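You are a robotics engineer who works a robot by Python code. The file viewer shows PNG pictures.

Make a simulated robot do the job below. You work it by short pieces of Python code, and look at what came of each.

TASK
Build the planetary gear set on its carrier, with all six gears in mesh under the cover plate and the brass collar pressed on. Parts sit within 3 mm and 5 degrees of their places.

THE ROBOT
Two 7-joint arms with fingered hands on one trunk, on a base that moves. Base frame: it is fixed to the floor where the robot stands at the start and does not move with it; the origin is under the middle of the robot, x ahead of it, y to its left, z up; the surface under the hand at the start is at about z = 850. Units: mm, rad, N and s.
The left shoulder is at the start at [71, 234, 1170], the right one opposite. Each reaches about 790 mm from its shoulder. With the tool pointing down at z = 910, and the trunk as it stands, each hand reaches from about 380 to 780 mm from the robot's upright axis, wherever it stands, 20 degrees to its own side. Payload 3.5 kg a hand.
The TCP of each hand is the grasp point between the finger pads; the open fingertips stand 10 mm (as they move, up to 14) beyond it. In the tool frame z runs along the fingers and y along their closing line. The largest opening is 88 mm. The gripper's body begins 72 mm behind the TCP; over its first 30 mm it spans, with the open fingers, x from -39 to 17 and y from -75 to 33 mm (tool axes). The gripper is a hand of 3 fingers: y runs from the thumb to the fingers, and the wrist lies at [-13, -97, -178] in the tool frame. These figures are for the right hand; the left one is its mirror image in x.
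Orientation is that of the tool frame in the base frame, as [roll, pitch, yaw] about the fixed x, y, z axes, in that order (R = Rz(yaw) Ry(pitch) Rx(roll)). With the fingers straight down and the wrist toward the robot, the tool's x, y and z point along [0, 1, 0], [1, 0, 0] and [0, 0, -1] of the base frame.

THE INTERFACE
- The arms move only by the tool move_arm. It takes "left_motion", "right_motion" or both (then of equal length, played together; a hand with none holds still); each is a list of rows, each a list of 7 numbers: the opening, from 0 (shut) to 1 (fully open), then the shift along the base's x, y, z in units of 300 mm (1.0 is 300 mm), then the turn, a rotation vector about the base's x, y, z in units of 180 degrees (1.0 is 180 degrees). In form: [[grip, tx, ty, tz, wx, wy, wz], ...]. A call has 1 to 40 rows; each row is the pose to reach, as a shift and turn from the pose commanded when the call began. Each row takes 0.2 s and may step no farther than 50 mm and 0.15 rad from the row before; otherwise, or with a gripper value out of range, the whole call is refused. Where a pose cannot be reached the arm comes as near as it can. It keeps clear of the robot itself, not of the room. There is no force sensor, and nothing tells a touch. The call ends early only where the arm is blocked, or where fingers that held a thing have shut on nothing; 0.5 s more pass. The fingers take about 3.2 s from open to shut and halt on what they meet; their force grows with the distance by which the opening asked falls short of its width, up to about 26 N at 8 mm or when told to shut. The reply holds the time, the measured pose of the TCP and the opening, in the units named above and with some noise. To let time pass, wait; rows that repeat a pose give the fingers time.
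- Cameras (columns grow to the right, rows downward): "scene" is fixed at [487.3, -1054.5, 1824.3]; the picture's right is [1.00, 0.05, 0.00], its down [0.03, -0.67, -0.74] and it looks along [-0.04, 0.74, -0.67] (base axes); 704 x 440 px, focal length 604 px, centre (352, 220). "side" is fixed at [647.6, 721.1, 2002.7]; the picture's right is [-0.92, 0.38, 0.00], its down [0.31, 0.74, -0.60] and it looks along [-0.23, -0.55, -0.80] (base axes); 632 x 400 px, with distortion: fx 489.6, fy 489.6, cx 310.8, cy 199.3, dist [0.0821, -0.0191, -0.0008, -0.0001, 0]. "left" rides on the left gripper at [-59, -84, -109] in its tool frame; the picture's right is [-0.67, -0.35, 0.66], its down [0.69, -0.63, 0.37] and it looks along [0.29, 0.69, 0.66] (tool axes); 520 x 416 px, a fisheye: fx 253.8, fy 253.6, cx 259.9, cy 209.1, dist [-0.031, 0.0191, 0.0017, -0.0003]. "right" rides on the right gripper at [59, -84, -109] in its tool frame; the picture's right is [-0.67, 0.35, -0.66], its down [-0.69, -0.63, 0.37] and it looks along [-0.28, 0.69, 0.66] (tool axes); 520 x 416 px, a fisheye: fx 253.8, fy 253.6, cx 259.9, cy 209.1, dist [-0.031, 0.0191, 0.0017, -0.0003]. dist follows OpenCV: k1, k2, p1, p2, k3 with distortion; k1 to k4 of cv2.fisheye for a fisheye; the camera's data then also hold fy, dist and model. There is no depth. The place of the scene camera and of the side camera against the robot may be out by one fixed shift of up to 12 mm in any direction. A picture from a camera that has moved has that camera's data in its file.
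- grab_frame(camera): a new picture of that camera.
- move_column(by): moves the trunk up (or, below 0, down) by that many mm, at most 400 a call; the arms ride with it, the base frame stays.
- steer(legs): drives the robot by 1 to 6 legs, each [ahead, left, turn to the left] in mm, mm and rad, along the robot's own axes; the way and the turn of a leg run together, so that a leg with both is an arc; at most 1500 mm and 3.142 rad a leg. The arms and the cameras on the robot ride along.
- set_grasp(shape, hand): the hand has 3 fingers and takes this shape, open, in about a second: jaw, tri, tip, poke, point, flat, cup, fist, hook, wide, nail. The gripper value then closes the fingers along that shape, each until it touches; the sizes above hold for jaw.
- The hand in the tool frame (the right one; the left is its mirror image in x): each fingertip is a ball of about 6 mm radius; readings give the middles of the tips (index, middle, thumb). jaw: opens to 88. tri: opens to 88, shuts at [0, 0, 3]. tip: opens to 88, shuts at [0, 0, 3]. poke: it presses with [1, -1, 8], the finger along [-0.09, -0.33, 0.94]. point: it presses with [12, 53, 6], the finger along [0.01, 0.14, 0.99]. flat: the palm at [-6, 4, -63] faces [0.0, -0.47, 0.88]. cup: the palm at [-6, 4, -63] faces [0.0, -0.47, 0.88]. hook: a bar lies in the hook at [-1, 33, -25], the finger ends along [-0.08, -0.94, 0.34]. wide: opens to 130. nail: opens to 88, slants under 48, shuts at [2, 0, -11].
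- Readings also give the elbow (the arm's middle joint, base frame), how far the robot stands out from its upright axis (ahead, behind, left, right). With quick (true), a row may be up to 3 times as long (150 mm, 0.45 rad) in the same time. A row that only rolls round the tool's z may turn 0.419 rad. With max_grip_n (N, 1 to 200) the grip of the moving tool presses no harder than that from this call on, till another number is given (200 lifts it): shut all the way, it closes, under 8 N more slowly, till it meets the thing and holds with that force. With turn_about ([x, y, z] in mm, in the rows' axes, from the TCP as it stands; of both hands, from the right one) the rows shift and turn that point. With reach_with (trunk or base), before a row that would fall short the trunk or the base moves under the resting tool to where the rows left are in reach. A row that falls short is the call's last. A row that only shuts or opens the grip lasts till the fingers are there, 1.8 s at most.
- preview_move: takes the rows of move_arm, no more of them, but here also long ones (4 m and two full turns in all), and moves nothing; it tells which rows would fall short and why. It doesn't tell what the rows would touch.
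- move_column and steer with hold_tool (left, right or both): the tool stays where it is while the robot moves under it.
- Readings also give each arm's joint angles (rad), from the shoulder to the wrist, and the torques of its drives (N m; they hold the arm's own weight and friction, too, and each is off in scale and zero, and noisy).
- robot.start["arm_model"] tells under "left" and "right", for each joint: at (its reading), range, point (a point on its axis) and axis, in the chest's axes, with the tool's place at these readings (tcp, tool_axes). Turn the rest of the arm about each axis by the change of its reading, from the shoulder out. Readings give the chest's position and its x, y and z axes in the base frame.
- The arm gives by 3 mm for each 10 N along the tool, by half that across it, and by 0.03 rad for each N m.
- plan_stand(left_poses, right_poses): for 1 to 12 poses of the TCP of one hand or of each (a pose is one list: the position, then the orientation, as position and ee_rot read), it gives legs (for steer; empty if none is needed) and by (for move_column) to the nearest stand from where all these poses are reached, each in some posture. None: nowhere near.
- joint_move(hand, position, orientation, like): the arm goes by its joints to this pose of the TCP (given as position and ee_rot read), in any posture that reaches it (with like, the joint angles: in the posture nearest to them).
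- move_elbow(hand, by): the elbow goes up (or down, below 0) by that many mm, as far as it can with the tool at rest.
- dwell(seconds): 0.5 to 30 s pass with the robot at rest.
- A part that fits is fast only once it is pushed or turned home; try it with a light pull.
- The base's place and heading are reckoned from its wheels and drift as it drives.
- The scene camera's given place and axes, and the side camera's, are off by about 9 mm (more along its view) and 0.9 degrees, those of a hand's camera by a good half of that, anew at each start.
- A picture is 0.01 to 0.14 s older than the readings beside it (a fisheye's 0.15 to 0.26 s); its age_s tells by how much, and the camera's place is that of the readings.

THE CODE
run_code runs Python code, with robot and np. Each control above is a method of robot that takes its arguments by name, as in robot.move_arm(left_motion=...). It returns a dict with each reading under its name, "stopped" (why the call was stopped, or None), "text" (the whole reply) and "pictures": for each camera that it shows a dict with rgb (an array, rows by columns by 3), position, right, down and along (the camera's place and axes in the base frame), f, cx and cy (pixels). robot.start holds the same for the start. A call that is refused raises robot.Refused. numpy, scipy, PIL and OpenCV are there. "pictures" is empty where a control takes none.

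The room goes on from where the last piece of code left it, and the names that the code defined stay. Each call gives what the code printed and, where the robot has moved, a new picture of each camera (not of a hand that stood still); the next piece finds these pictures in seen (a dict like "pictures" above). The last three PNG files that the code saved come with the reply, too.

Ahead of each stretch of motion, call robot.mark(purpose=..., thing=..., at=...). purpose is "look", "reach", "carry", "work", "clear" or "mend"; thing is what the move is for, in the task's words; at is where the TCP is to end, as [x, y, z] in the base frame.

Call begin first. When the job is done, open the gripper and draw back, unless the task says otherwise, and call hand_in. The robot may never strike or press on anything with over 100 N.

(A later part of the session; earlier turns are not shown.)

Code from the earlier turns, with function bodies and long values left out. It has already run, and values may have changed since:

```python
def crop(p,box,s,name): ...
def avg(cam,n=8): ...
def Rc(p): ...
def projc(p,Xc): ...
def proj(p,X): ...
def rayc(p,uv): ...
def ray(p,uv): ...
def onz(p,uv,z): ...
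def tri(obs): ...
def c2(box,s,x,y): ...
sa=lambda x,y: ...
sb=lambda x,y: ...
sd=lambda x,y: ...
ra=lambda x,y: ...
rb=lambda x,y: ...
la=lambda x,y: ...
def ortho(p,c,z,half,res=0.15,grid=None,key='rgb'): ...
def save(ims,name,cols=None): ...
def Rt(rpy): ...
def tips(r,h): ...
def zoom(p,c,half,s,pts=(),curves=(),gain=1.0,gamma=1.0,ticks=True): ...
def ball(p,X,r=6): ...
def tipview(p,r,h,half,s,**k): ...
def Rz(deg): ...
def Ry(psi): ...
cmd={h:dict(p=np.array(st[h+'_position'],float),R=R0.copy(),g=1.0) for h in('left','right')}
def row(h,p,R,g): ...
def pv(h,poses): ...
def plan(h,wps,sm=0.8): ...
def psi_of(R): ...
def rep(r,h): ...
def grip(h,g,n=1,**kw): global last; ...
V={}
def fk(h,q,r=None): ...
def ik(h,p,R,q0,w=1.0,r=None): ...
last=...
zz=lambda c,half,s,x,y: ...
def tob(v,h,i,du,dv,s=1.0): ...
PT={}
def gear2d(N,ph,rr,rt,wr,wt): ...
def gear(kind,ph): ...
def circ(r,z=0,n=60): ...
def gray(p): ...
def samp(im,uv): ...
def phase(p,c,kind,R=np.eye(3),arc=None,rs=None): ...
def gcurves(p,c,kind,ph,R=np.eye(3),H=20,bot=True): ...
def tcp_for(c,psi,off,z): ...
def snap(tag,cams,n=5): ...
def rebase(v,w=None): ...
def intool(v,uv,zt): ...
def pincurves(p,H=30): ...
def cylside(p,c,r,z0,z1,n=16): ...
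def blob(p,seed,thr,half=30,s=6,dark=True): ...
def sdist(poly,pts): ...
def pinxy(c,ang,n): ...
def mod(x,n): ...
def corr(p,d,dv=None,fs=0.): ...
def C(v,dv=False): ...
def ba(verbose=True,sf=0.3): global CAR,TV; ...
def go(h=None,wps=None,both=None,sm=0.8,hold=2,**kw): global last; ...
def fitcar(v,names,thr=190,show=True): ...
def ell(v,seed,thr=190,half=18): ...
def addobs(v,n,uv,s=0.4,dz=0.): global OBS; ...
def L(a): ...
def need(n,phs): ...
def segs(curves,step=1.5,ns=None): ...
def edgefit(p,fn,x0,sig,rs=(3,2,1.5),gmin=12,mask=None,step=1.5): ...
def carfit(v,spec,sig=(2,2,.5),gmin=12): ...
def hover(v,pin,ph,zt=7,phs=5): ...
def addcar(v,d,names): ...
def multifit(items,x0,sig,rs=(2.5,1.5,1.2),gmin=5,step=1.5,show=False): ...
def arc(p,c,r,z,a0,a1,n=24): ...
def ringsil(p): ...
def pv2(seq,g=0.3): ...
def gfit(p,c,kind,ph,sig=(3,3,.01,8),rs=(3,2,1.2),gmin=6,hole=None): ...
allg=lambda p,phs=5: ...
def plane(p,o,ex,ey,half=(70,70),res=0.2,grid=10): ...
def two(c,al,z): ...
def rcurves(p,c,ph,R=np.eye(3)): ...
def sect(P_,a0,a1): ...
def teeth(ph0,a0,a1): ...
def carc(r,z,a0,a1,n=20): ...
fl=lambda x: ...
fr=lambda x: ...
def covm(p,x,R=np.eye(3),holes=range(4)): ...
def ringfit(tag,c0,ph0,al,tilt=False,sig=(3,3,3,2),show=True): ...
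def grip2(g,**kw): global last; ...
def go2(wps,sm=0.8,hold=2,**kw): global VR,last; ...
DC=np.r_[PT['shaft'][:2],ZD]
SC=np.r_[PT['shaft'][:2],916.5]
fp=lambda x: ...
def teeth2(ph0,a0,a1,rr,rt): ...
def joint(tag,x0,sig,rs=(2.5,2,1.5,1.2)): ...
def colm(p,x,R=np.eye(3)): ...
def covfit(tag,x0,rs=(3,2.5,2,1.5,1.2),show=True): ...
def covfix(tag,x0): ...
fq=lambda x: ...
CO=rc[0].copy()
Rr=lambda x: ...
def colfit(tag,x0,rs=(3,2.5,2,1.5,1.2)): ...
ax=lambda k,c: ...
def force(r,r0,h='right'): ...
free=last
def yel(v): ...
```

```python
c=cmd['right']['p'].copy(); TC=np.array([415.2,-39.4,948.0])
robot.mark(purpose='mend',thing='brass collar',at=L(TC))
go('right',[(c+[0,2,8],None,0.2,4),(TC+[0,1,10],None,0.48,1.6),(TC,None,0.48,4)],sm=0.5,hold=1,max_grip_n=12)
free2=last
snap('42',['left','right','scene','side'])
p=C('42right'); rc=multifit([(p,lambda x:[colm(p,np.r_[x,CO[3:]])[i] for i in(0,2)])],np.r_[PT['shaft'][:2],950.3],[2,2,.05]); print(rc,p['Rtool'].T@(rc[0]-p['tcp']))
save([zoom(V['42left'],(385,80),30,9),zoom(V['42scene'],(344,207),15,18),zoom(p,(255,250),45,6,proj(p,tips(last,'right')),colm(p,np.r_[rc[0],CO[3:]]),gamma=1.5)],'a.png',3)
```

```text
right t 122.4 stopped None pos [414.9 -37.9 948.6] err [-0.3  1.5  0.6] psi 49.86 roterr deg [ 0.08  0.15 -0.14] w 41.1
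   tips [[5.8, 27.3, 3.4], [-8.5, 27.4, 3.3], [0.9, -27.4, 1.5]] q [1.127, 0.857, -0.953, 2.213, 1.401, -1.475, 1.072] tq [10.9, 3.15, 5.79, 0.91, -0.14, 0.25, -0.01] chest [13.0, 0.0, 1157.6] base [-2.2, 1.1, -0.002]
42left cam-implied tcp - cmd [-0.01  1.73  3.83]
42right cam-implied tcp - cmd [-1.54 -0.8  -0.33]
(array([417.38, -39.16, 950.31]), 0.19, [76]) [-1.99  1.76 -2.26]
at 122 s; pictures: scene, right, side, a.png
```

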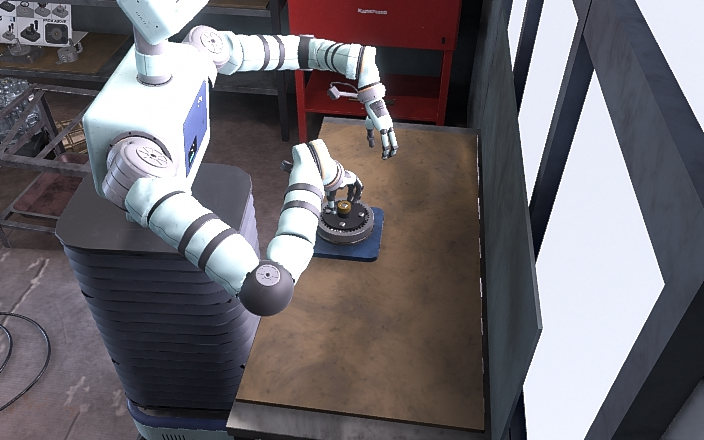

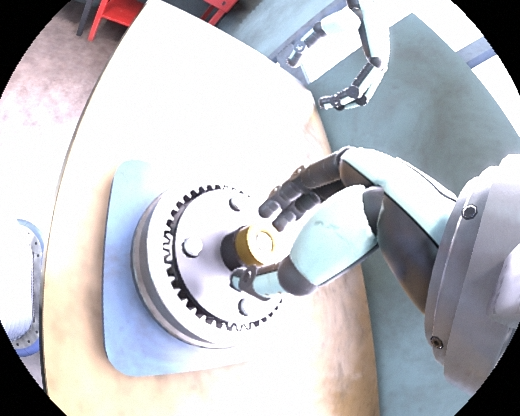

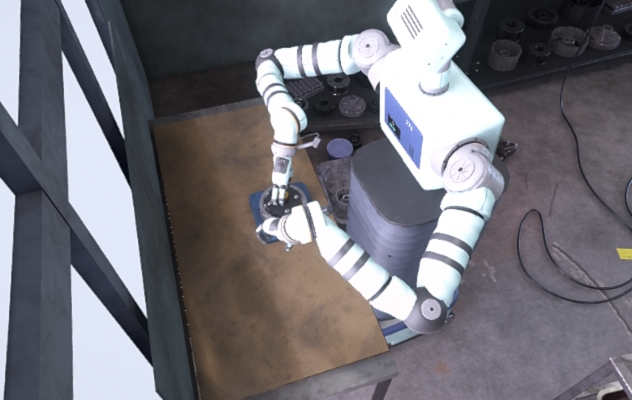

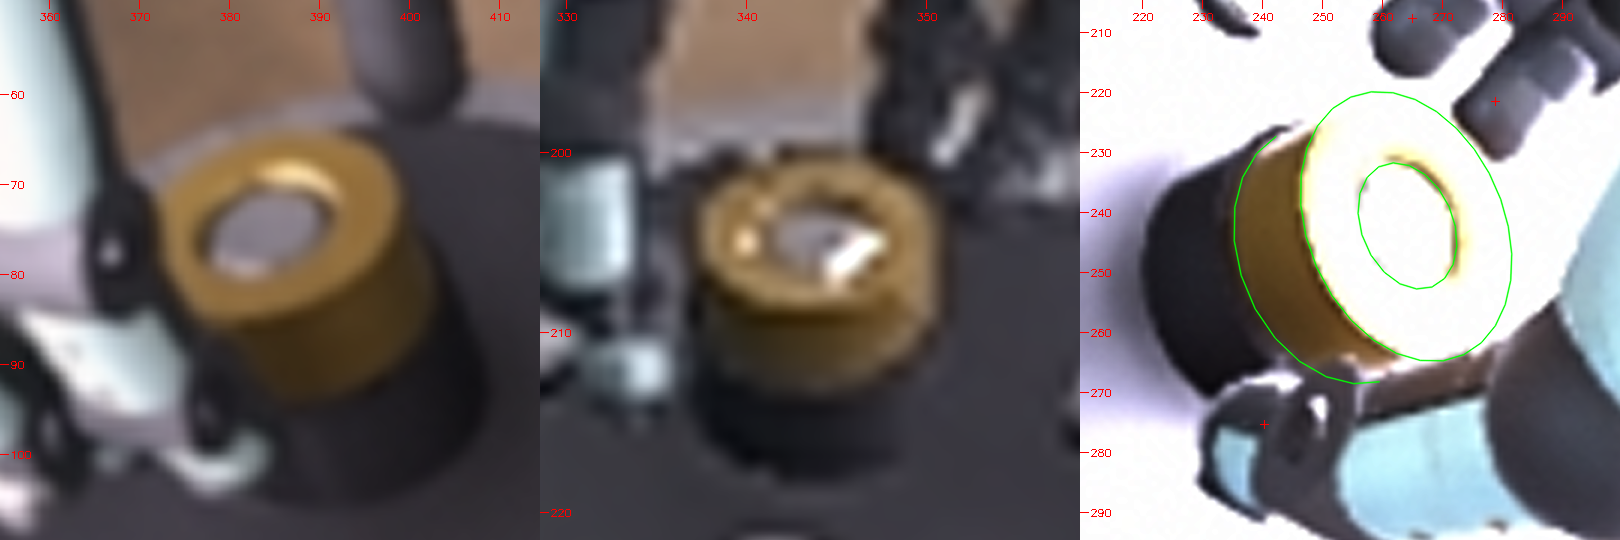

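```python
TC=cmd['right']['p']+[1.8,0,0]
robot.mark(purpose='work',thing='brass collar',at=L(TC+[0,0,3]))
go('right',[(TC,None,0.41,3)],sm=0.3,hold=0)
grip('right',0.0,1,max_grip_n=12); print('force',force(last,free2)); snap('43',['left','right','scene'])
go('right',[(TC+[0,0,3.2],None,0,1.6)],sm=0.4,hold=1); print('force',force(last,free2)); snap('44',['left','right','scene'])
save([zoom(V[t+'left'],(385,80),30,8) for t in('42','43','44')]+[zoom(V[t+'scene'],(344,207),15,16) for t in('42','43','44')]+[zoom(V[t+'right'],(255,250),40,6,gamma=1.5) for t in('42','43','44')],'a.png',3)
```

```text
right t 123.4 stopped None pos [416.5 -40.  947.9] err [-0.5 -0.6 -0.1] psi 49.86 roterr deg [ 0.08  0.15 -0.14] w 36.1
   tips [[5.3, 23.7, 2.9], [-9.1, 24.2, 3.3], [-0.6, -24.1, 1.7]] q [1.127, 0.859, -0.951, 2.204, 1.405, -1.471, 1.061] tq [10.67, 3.25, 5.85, 1.3, -0.16, 0.17, 0.05] chest [13.1, 0.1, 1157.6] base [-2.2, 1.1, -0.002]
right t 125.3 stopped None pos [416.5 -39.7 947.8] err [-0.5 -0.3 -0.2] psi 49.97 roterr deg [ 0.14  0.11 -0.03] w 19.8
   tips [[5.1, 16.6, 3.4], [-10.3, 16.3, 3.0], [-0.1, -18.4, 2.1]] q [1.126, 0.859, -0.951, 2.204, 1.403, -1.47, 1.059] tq [9.57, 4.49, 5.91, 0.59, -0.12, -0.11, -0.09] chest [13.2, 0.4, 1157.6] base [-2.2, 1.1, -0.002]
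force [-0.67 -3.8  -0.4 ]
43left cam-implied tcp - cmd [-0.01  2.02  3.74]
43right cam-implied tcp - cmd [ 0.93 -0.78  1.49]
right t 126.2 stopped None pos [417.3 -39.4 948. ] err [ 0.3  0.  -3.2] psi 49.97 roterr deg [ 0.08  0.15 -0.03] w 19.2
   tips [[5.1, 16.6, 3.4], [-10.3, 16.3, 3.0], [0.2, -17.5, 2.8]] q [1.129, 0.86, -0.949, 2.206, 1.41, -1.471, 1.061] tq [11.92, 4.83, 8.44, 1.4, -0.74, 0.06, 0.02] chest [14.3, 0.3, 1156.7] base [-2.2, 1.1, -0.002]
force [-1.05 -5.15  7.08]
44left cam-implied tcp - cmd [0.22 2.16 3.59]
44right cam-implied tcp - cmd [ 1.14 -0.48 -2.41]
at 126 s; pictures: scene, right, side, a.png
```

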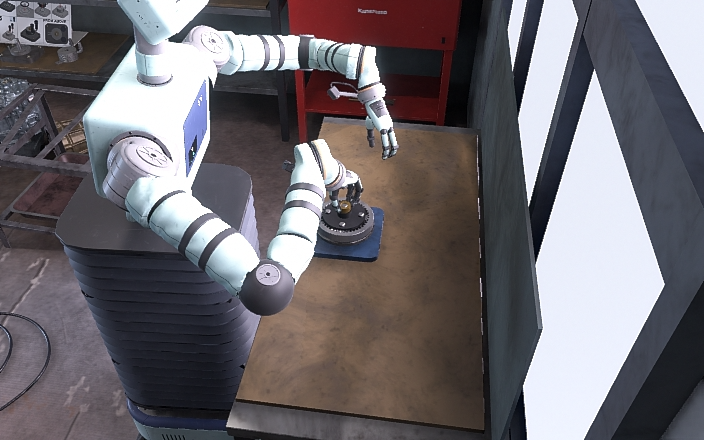

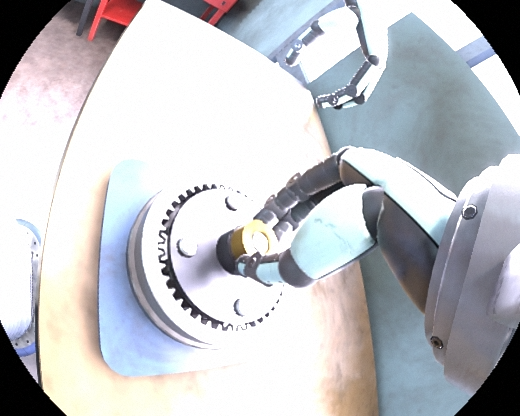

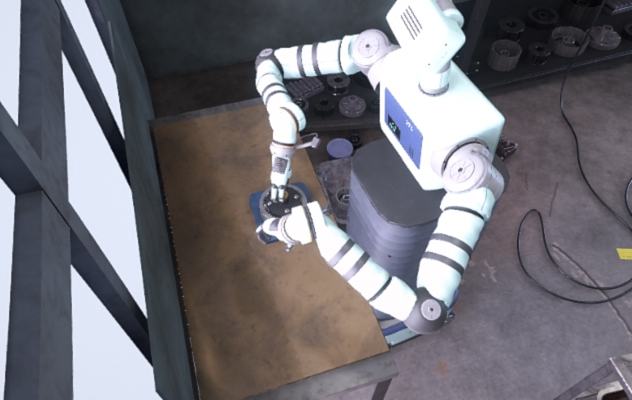

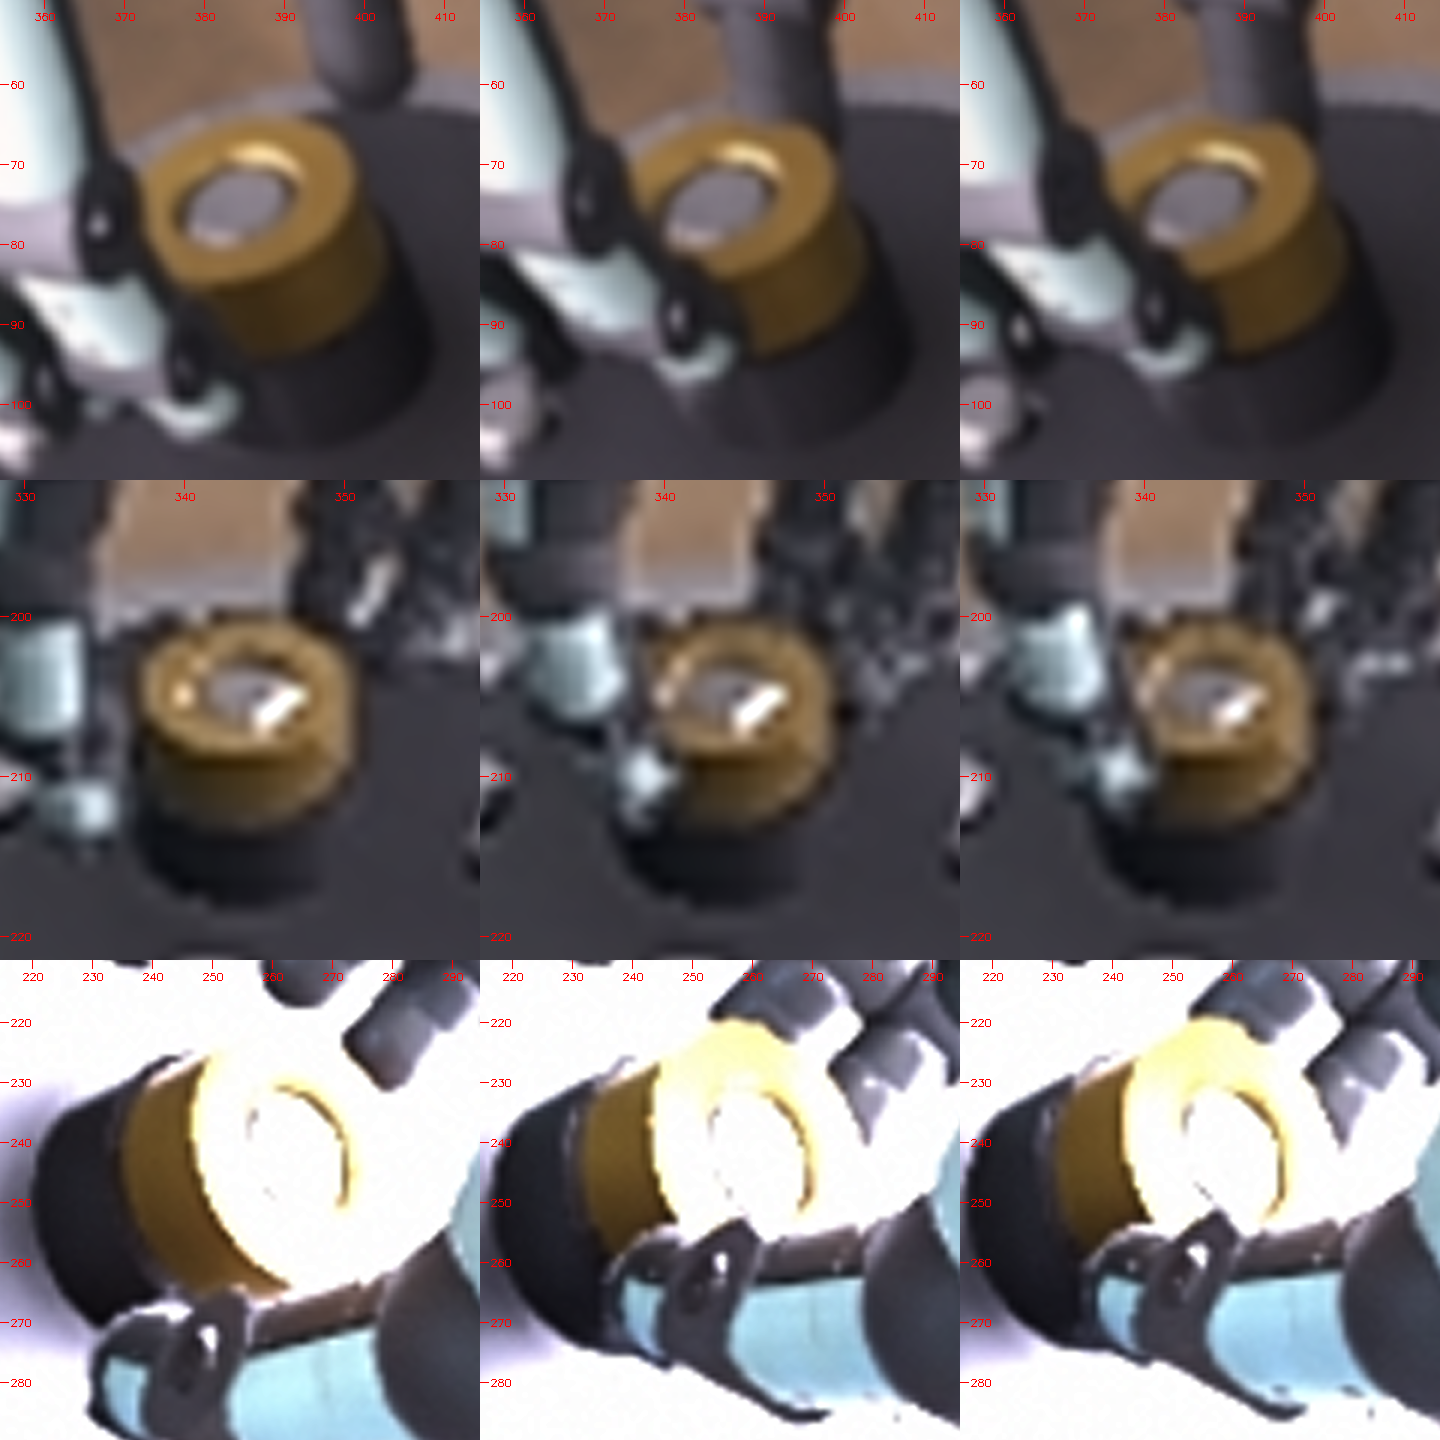

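```python
robot.mark(purpose='clear',thing='brass collar',at=[420,-250,1010])
go('right',[(TC+[0,0,.5],None,0,3)],sm=0.2,hold=0)
grip('right',0.52)
go('right',[(TC+[0,0,25],None,None,14),(TC+[0,-18,50],None,None,24),((420,-250,1010),50,0.8,35)],hold=0)
snap('45',['left','right','scene','side'],8)
q=C('45left'); p=C('45right'); sc_=C('45scene'); sd_=C('45side')
az=lambda k:np.degrees(np.arctan2(*(k['position']-DC)[1::-1]))
def fin(k,x,d):
    a=az(k)
    return colm(k,np.r_[x[:3]+d,14.6,6.8,11.6])[::2]+[proj(k,x[3:6]+d+carc(48,-.4,a-70,a+70,20)),proj(k,x[3:6]+d+carc(47.8,-.2,a+130,a+230,14)),proj(k,x[3:6]+d+carc(16.1,0,a-75,a+75,10)),proj(k,DC+d+carc(66.9,0,a-70,a+70,24)),proj(k,x[6:9]+d+circ(63.7,-.6,60))]
it=[(q,lambda x:fin(q,x,x[9:12])),(p,lambda x:fin(p,x,x[12:15])),(sc_,lambda x:fin(sc_,x,0)),(sd_,lambda x:fin(sd_,x,0))]
r=multifit(it,[416.5,-40,950.3,416.5,-40,924.3,417,-39.5,917.8,.5,3,1.5,0,0,0],[2]*9+[.25]*6,gmin=3); print(r,PT['shaft'])
save([zoom(k,proj(k,SC),h_,s_,gamma=g_) for (k,f),h_,s_,g_ in zip(it,(72,60,40,36),(5,6,9,10),(.8,1.5,.8,.8))],'a.png',2)
save([zoom(V[t+'scene'],(344,228),48,7) for t in('1','45')],'b.png')
```

```text
right t 126.9 stopped None pos [417.6 -39.5 948.5] err [ 0.6 -0.1  0. ] psi 49.92 roterr deg [ 0.17  0.23 -0.08] w 19.3
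   tips [[6.5, 17.3, 4.1], [-10.3, 16.3, 3.0], [0.2, -17.4, 1.8]] q [1.126, 0.86, -0.949, 2.204, 1.405, -1.468, 1.058] tq [10.87, 4.06, 6.2, 0.64, -0.1, -0.23, -0.04] chest [13.8, 0.3, 1156.8] base [-2.2, 1.1, -0.002]
right t 128.3 stopped None pos [418.  -40.1 947.4] err [ 1.  -0.7 -1.1] psi 49.92 roterr deg [ 0.11  0.28 -0.08] w 45.4
   tips [[5.4, 29.0, 3.5], [-10.6, 28.6, 3.2], [-0.1, -29.9, 2.7]] q [1.127, 0.862, -0.949, 2.204, 1.407, -1.468, 1.058] tq [10.59, 3.33, 6.07, 1.07, -0.12, 0.2, 0.04] chest [13.8, -0.2, 1156.8] base [-2.2, 1.1, -0.002]
right t 131.3 stopped None pos [ 420.2 -250.3 1010.2] err [ 0.2 -0.3  0.2] psi 49.97 roterr deg [-0.1  -0.07 -0.03] w 70.6
   tips [[4.8, 40.4, 3.1], [-9.2, 40.8, 3.2], [0.5, -42.8, 3.2]] q [0.752, 1.571, -0.497, 2.203, 1.986, -1.133, 0.279] tq [7.42, 7.39, 6.16, -0.28, 0.06, 0.27, 0.08] chest [12.3, 0.0, 1158.6] base [-2.2, 1.1, -0.002]
45left cam-implied tcp - cmd [0.43 1.65 4.04]
45right cam-implied tcp - cmd [ 0.94 -0.83  0.13]
(array([416.34, -39.58, 950.81, 416.76, -40.18, 924.83, 417.29, -39.42, 917.76,   0.69,   5.04,   1.53,  -0.26,  -0.18,  -0.  ]), 0.29, [560, 283, 182, 169]) [416.52 -40.   948.51]
at 131 s; pictures: scene, right, side, a.png, b.png
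```

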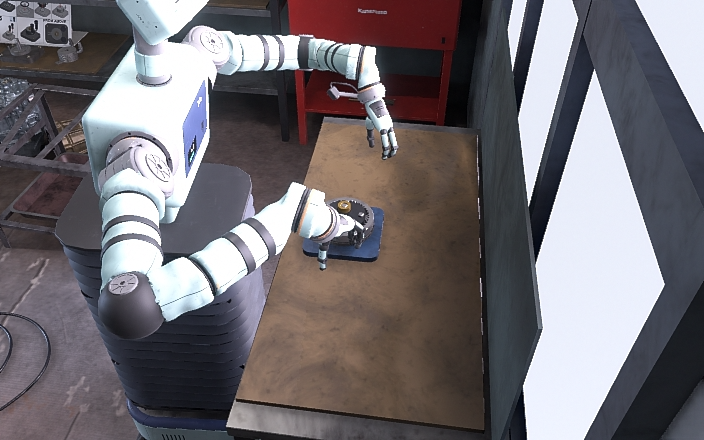

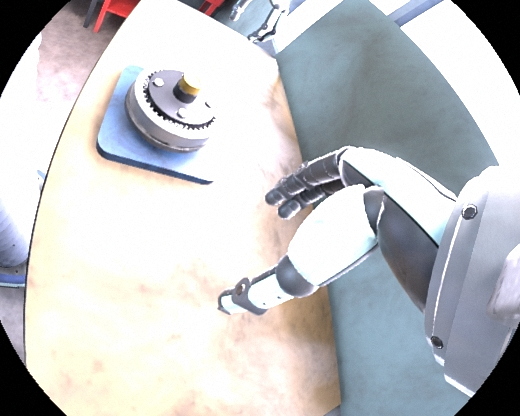

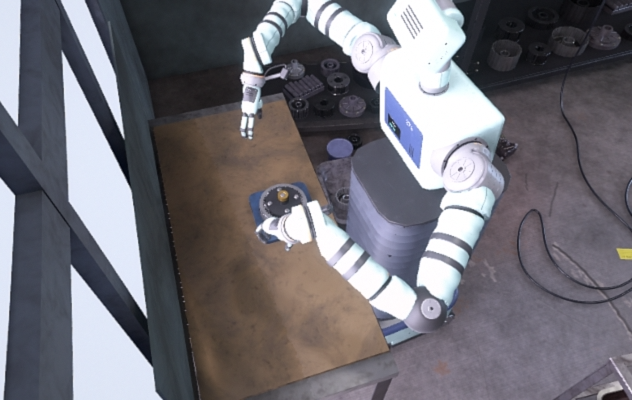

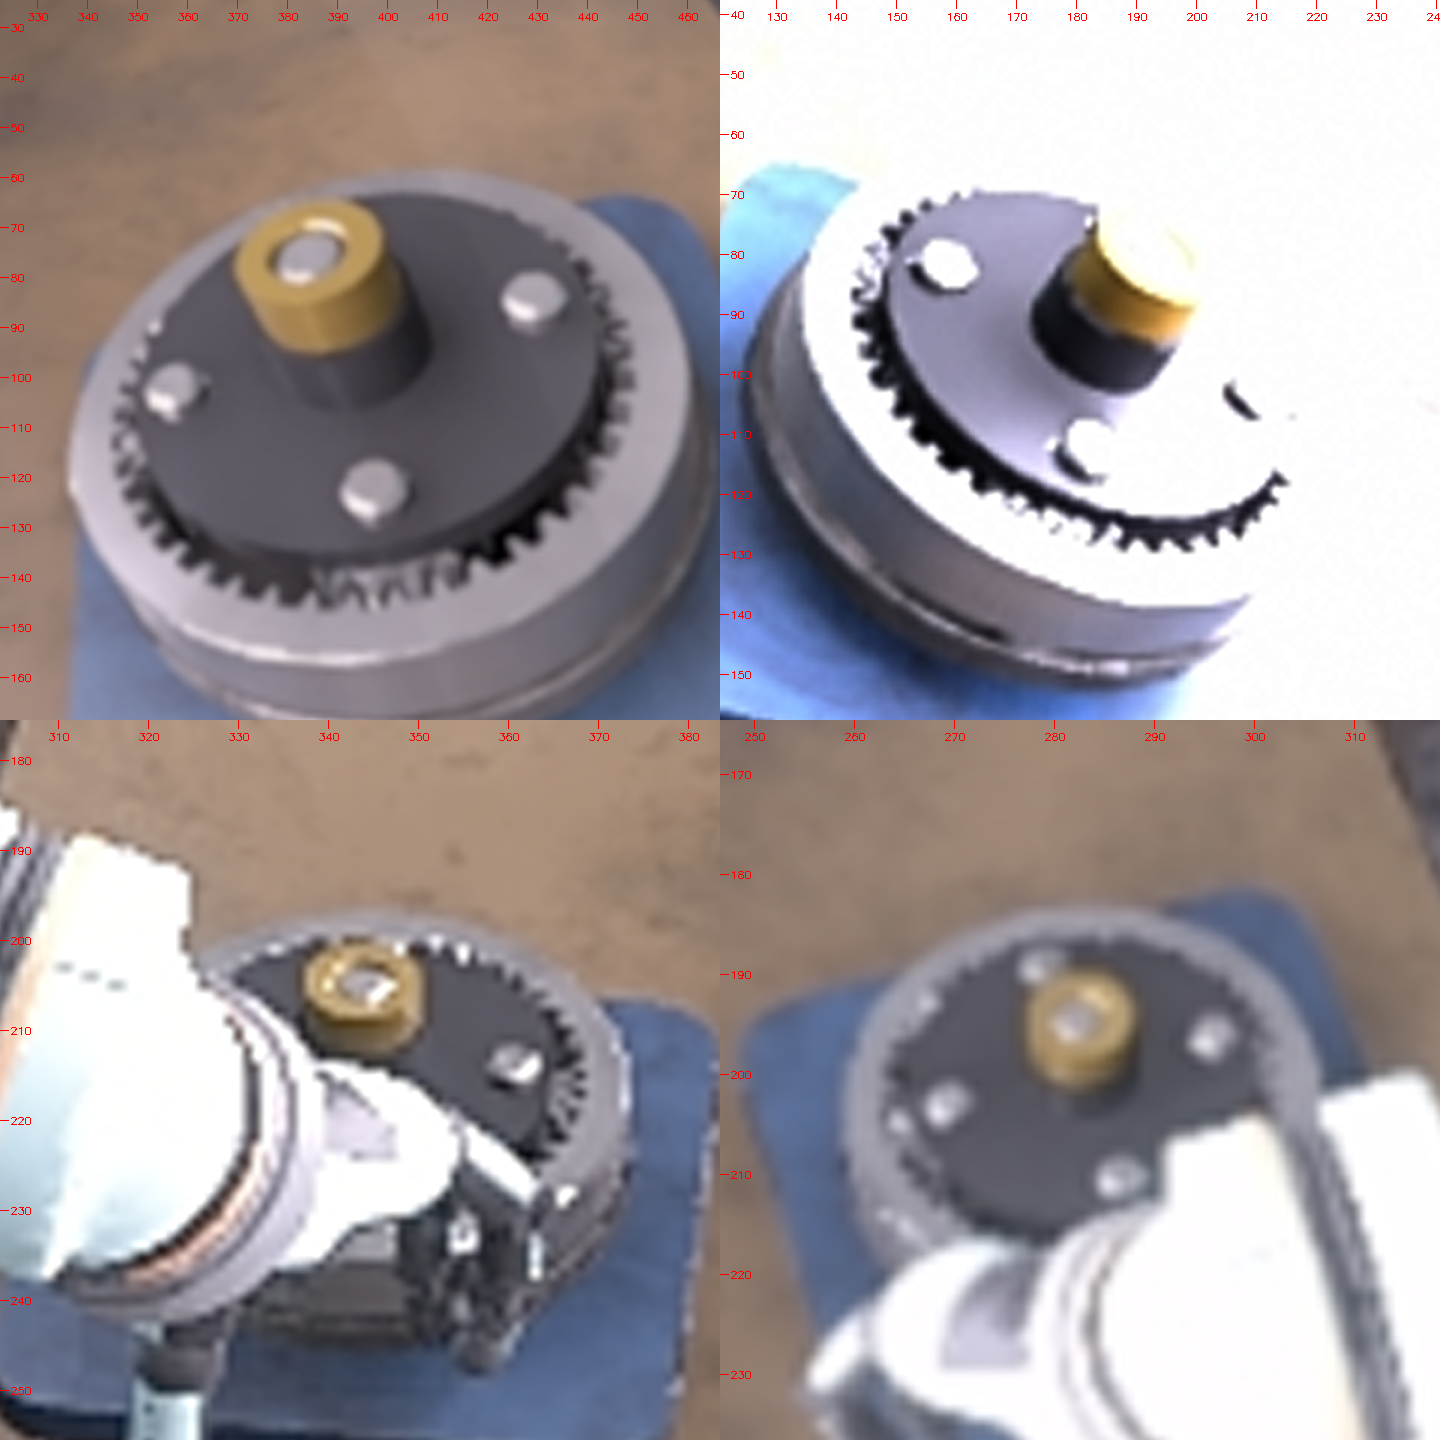

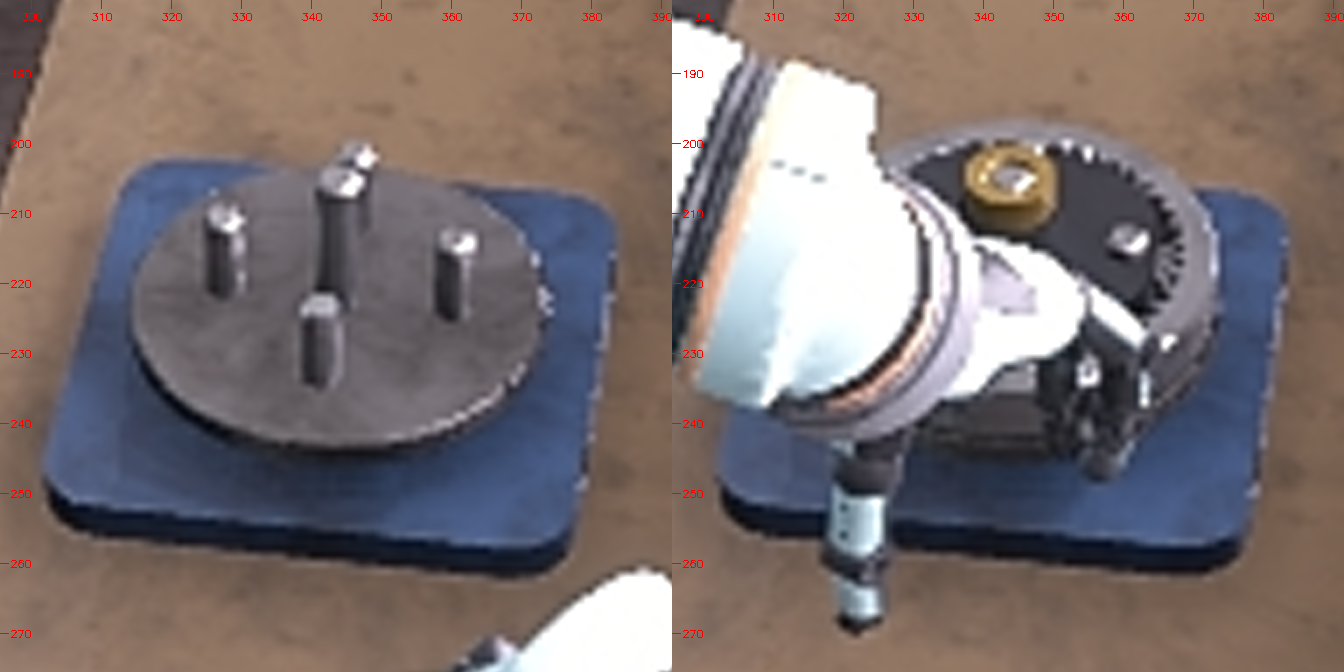

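Request:
hand_in()

```text
Handed in.
```

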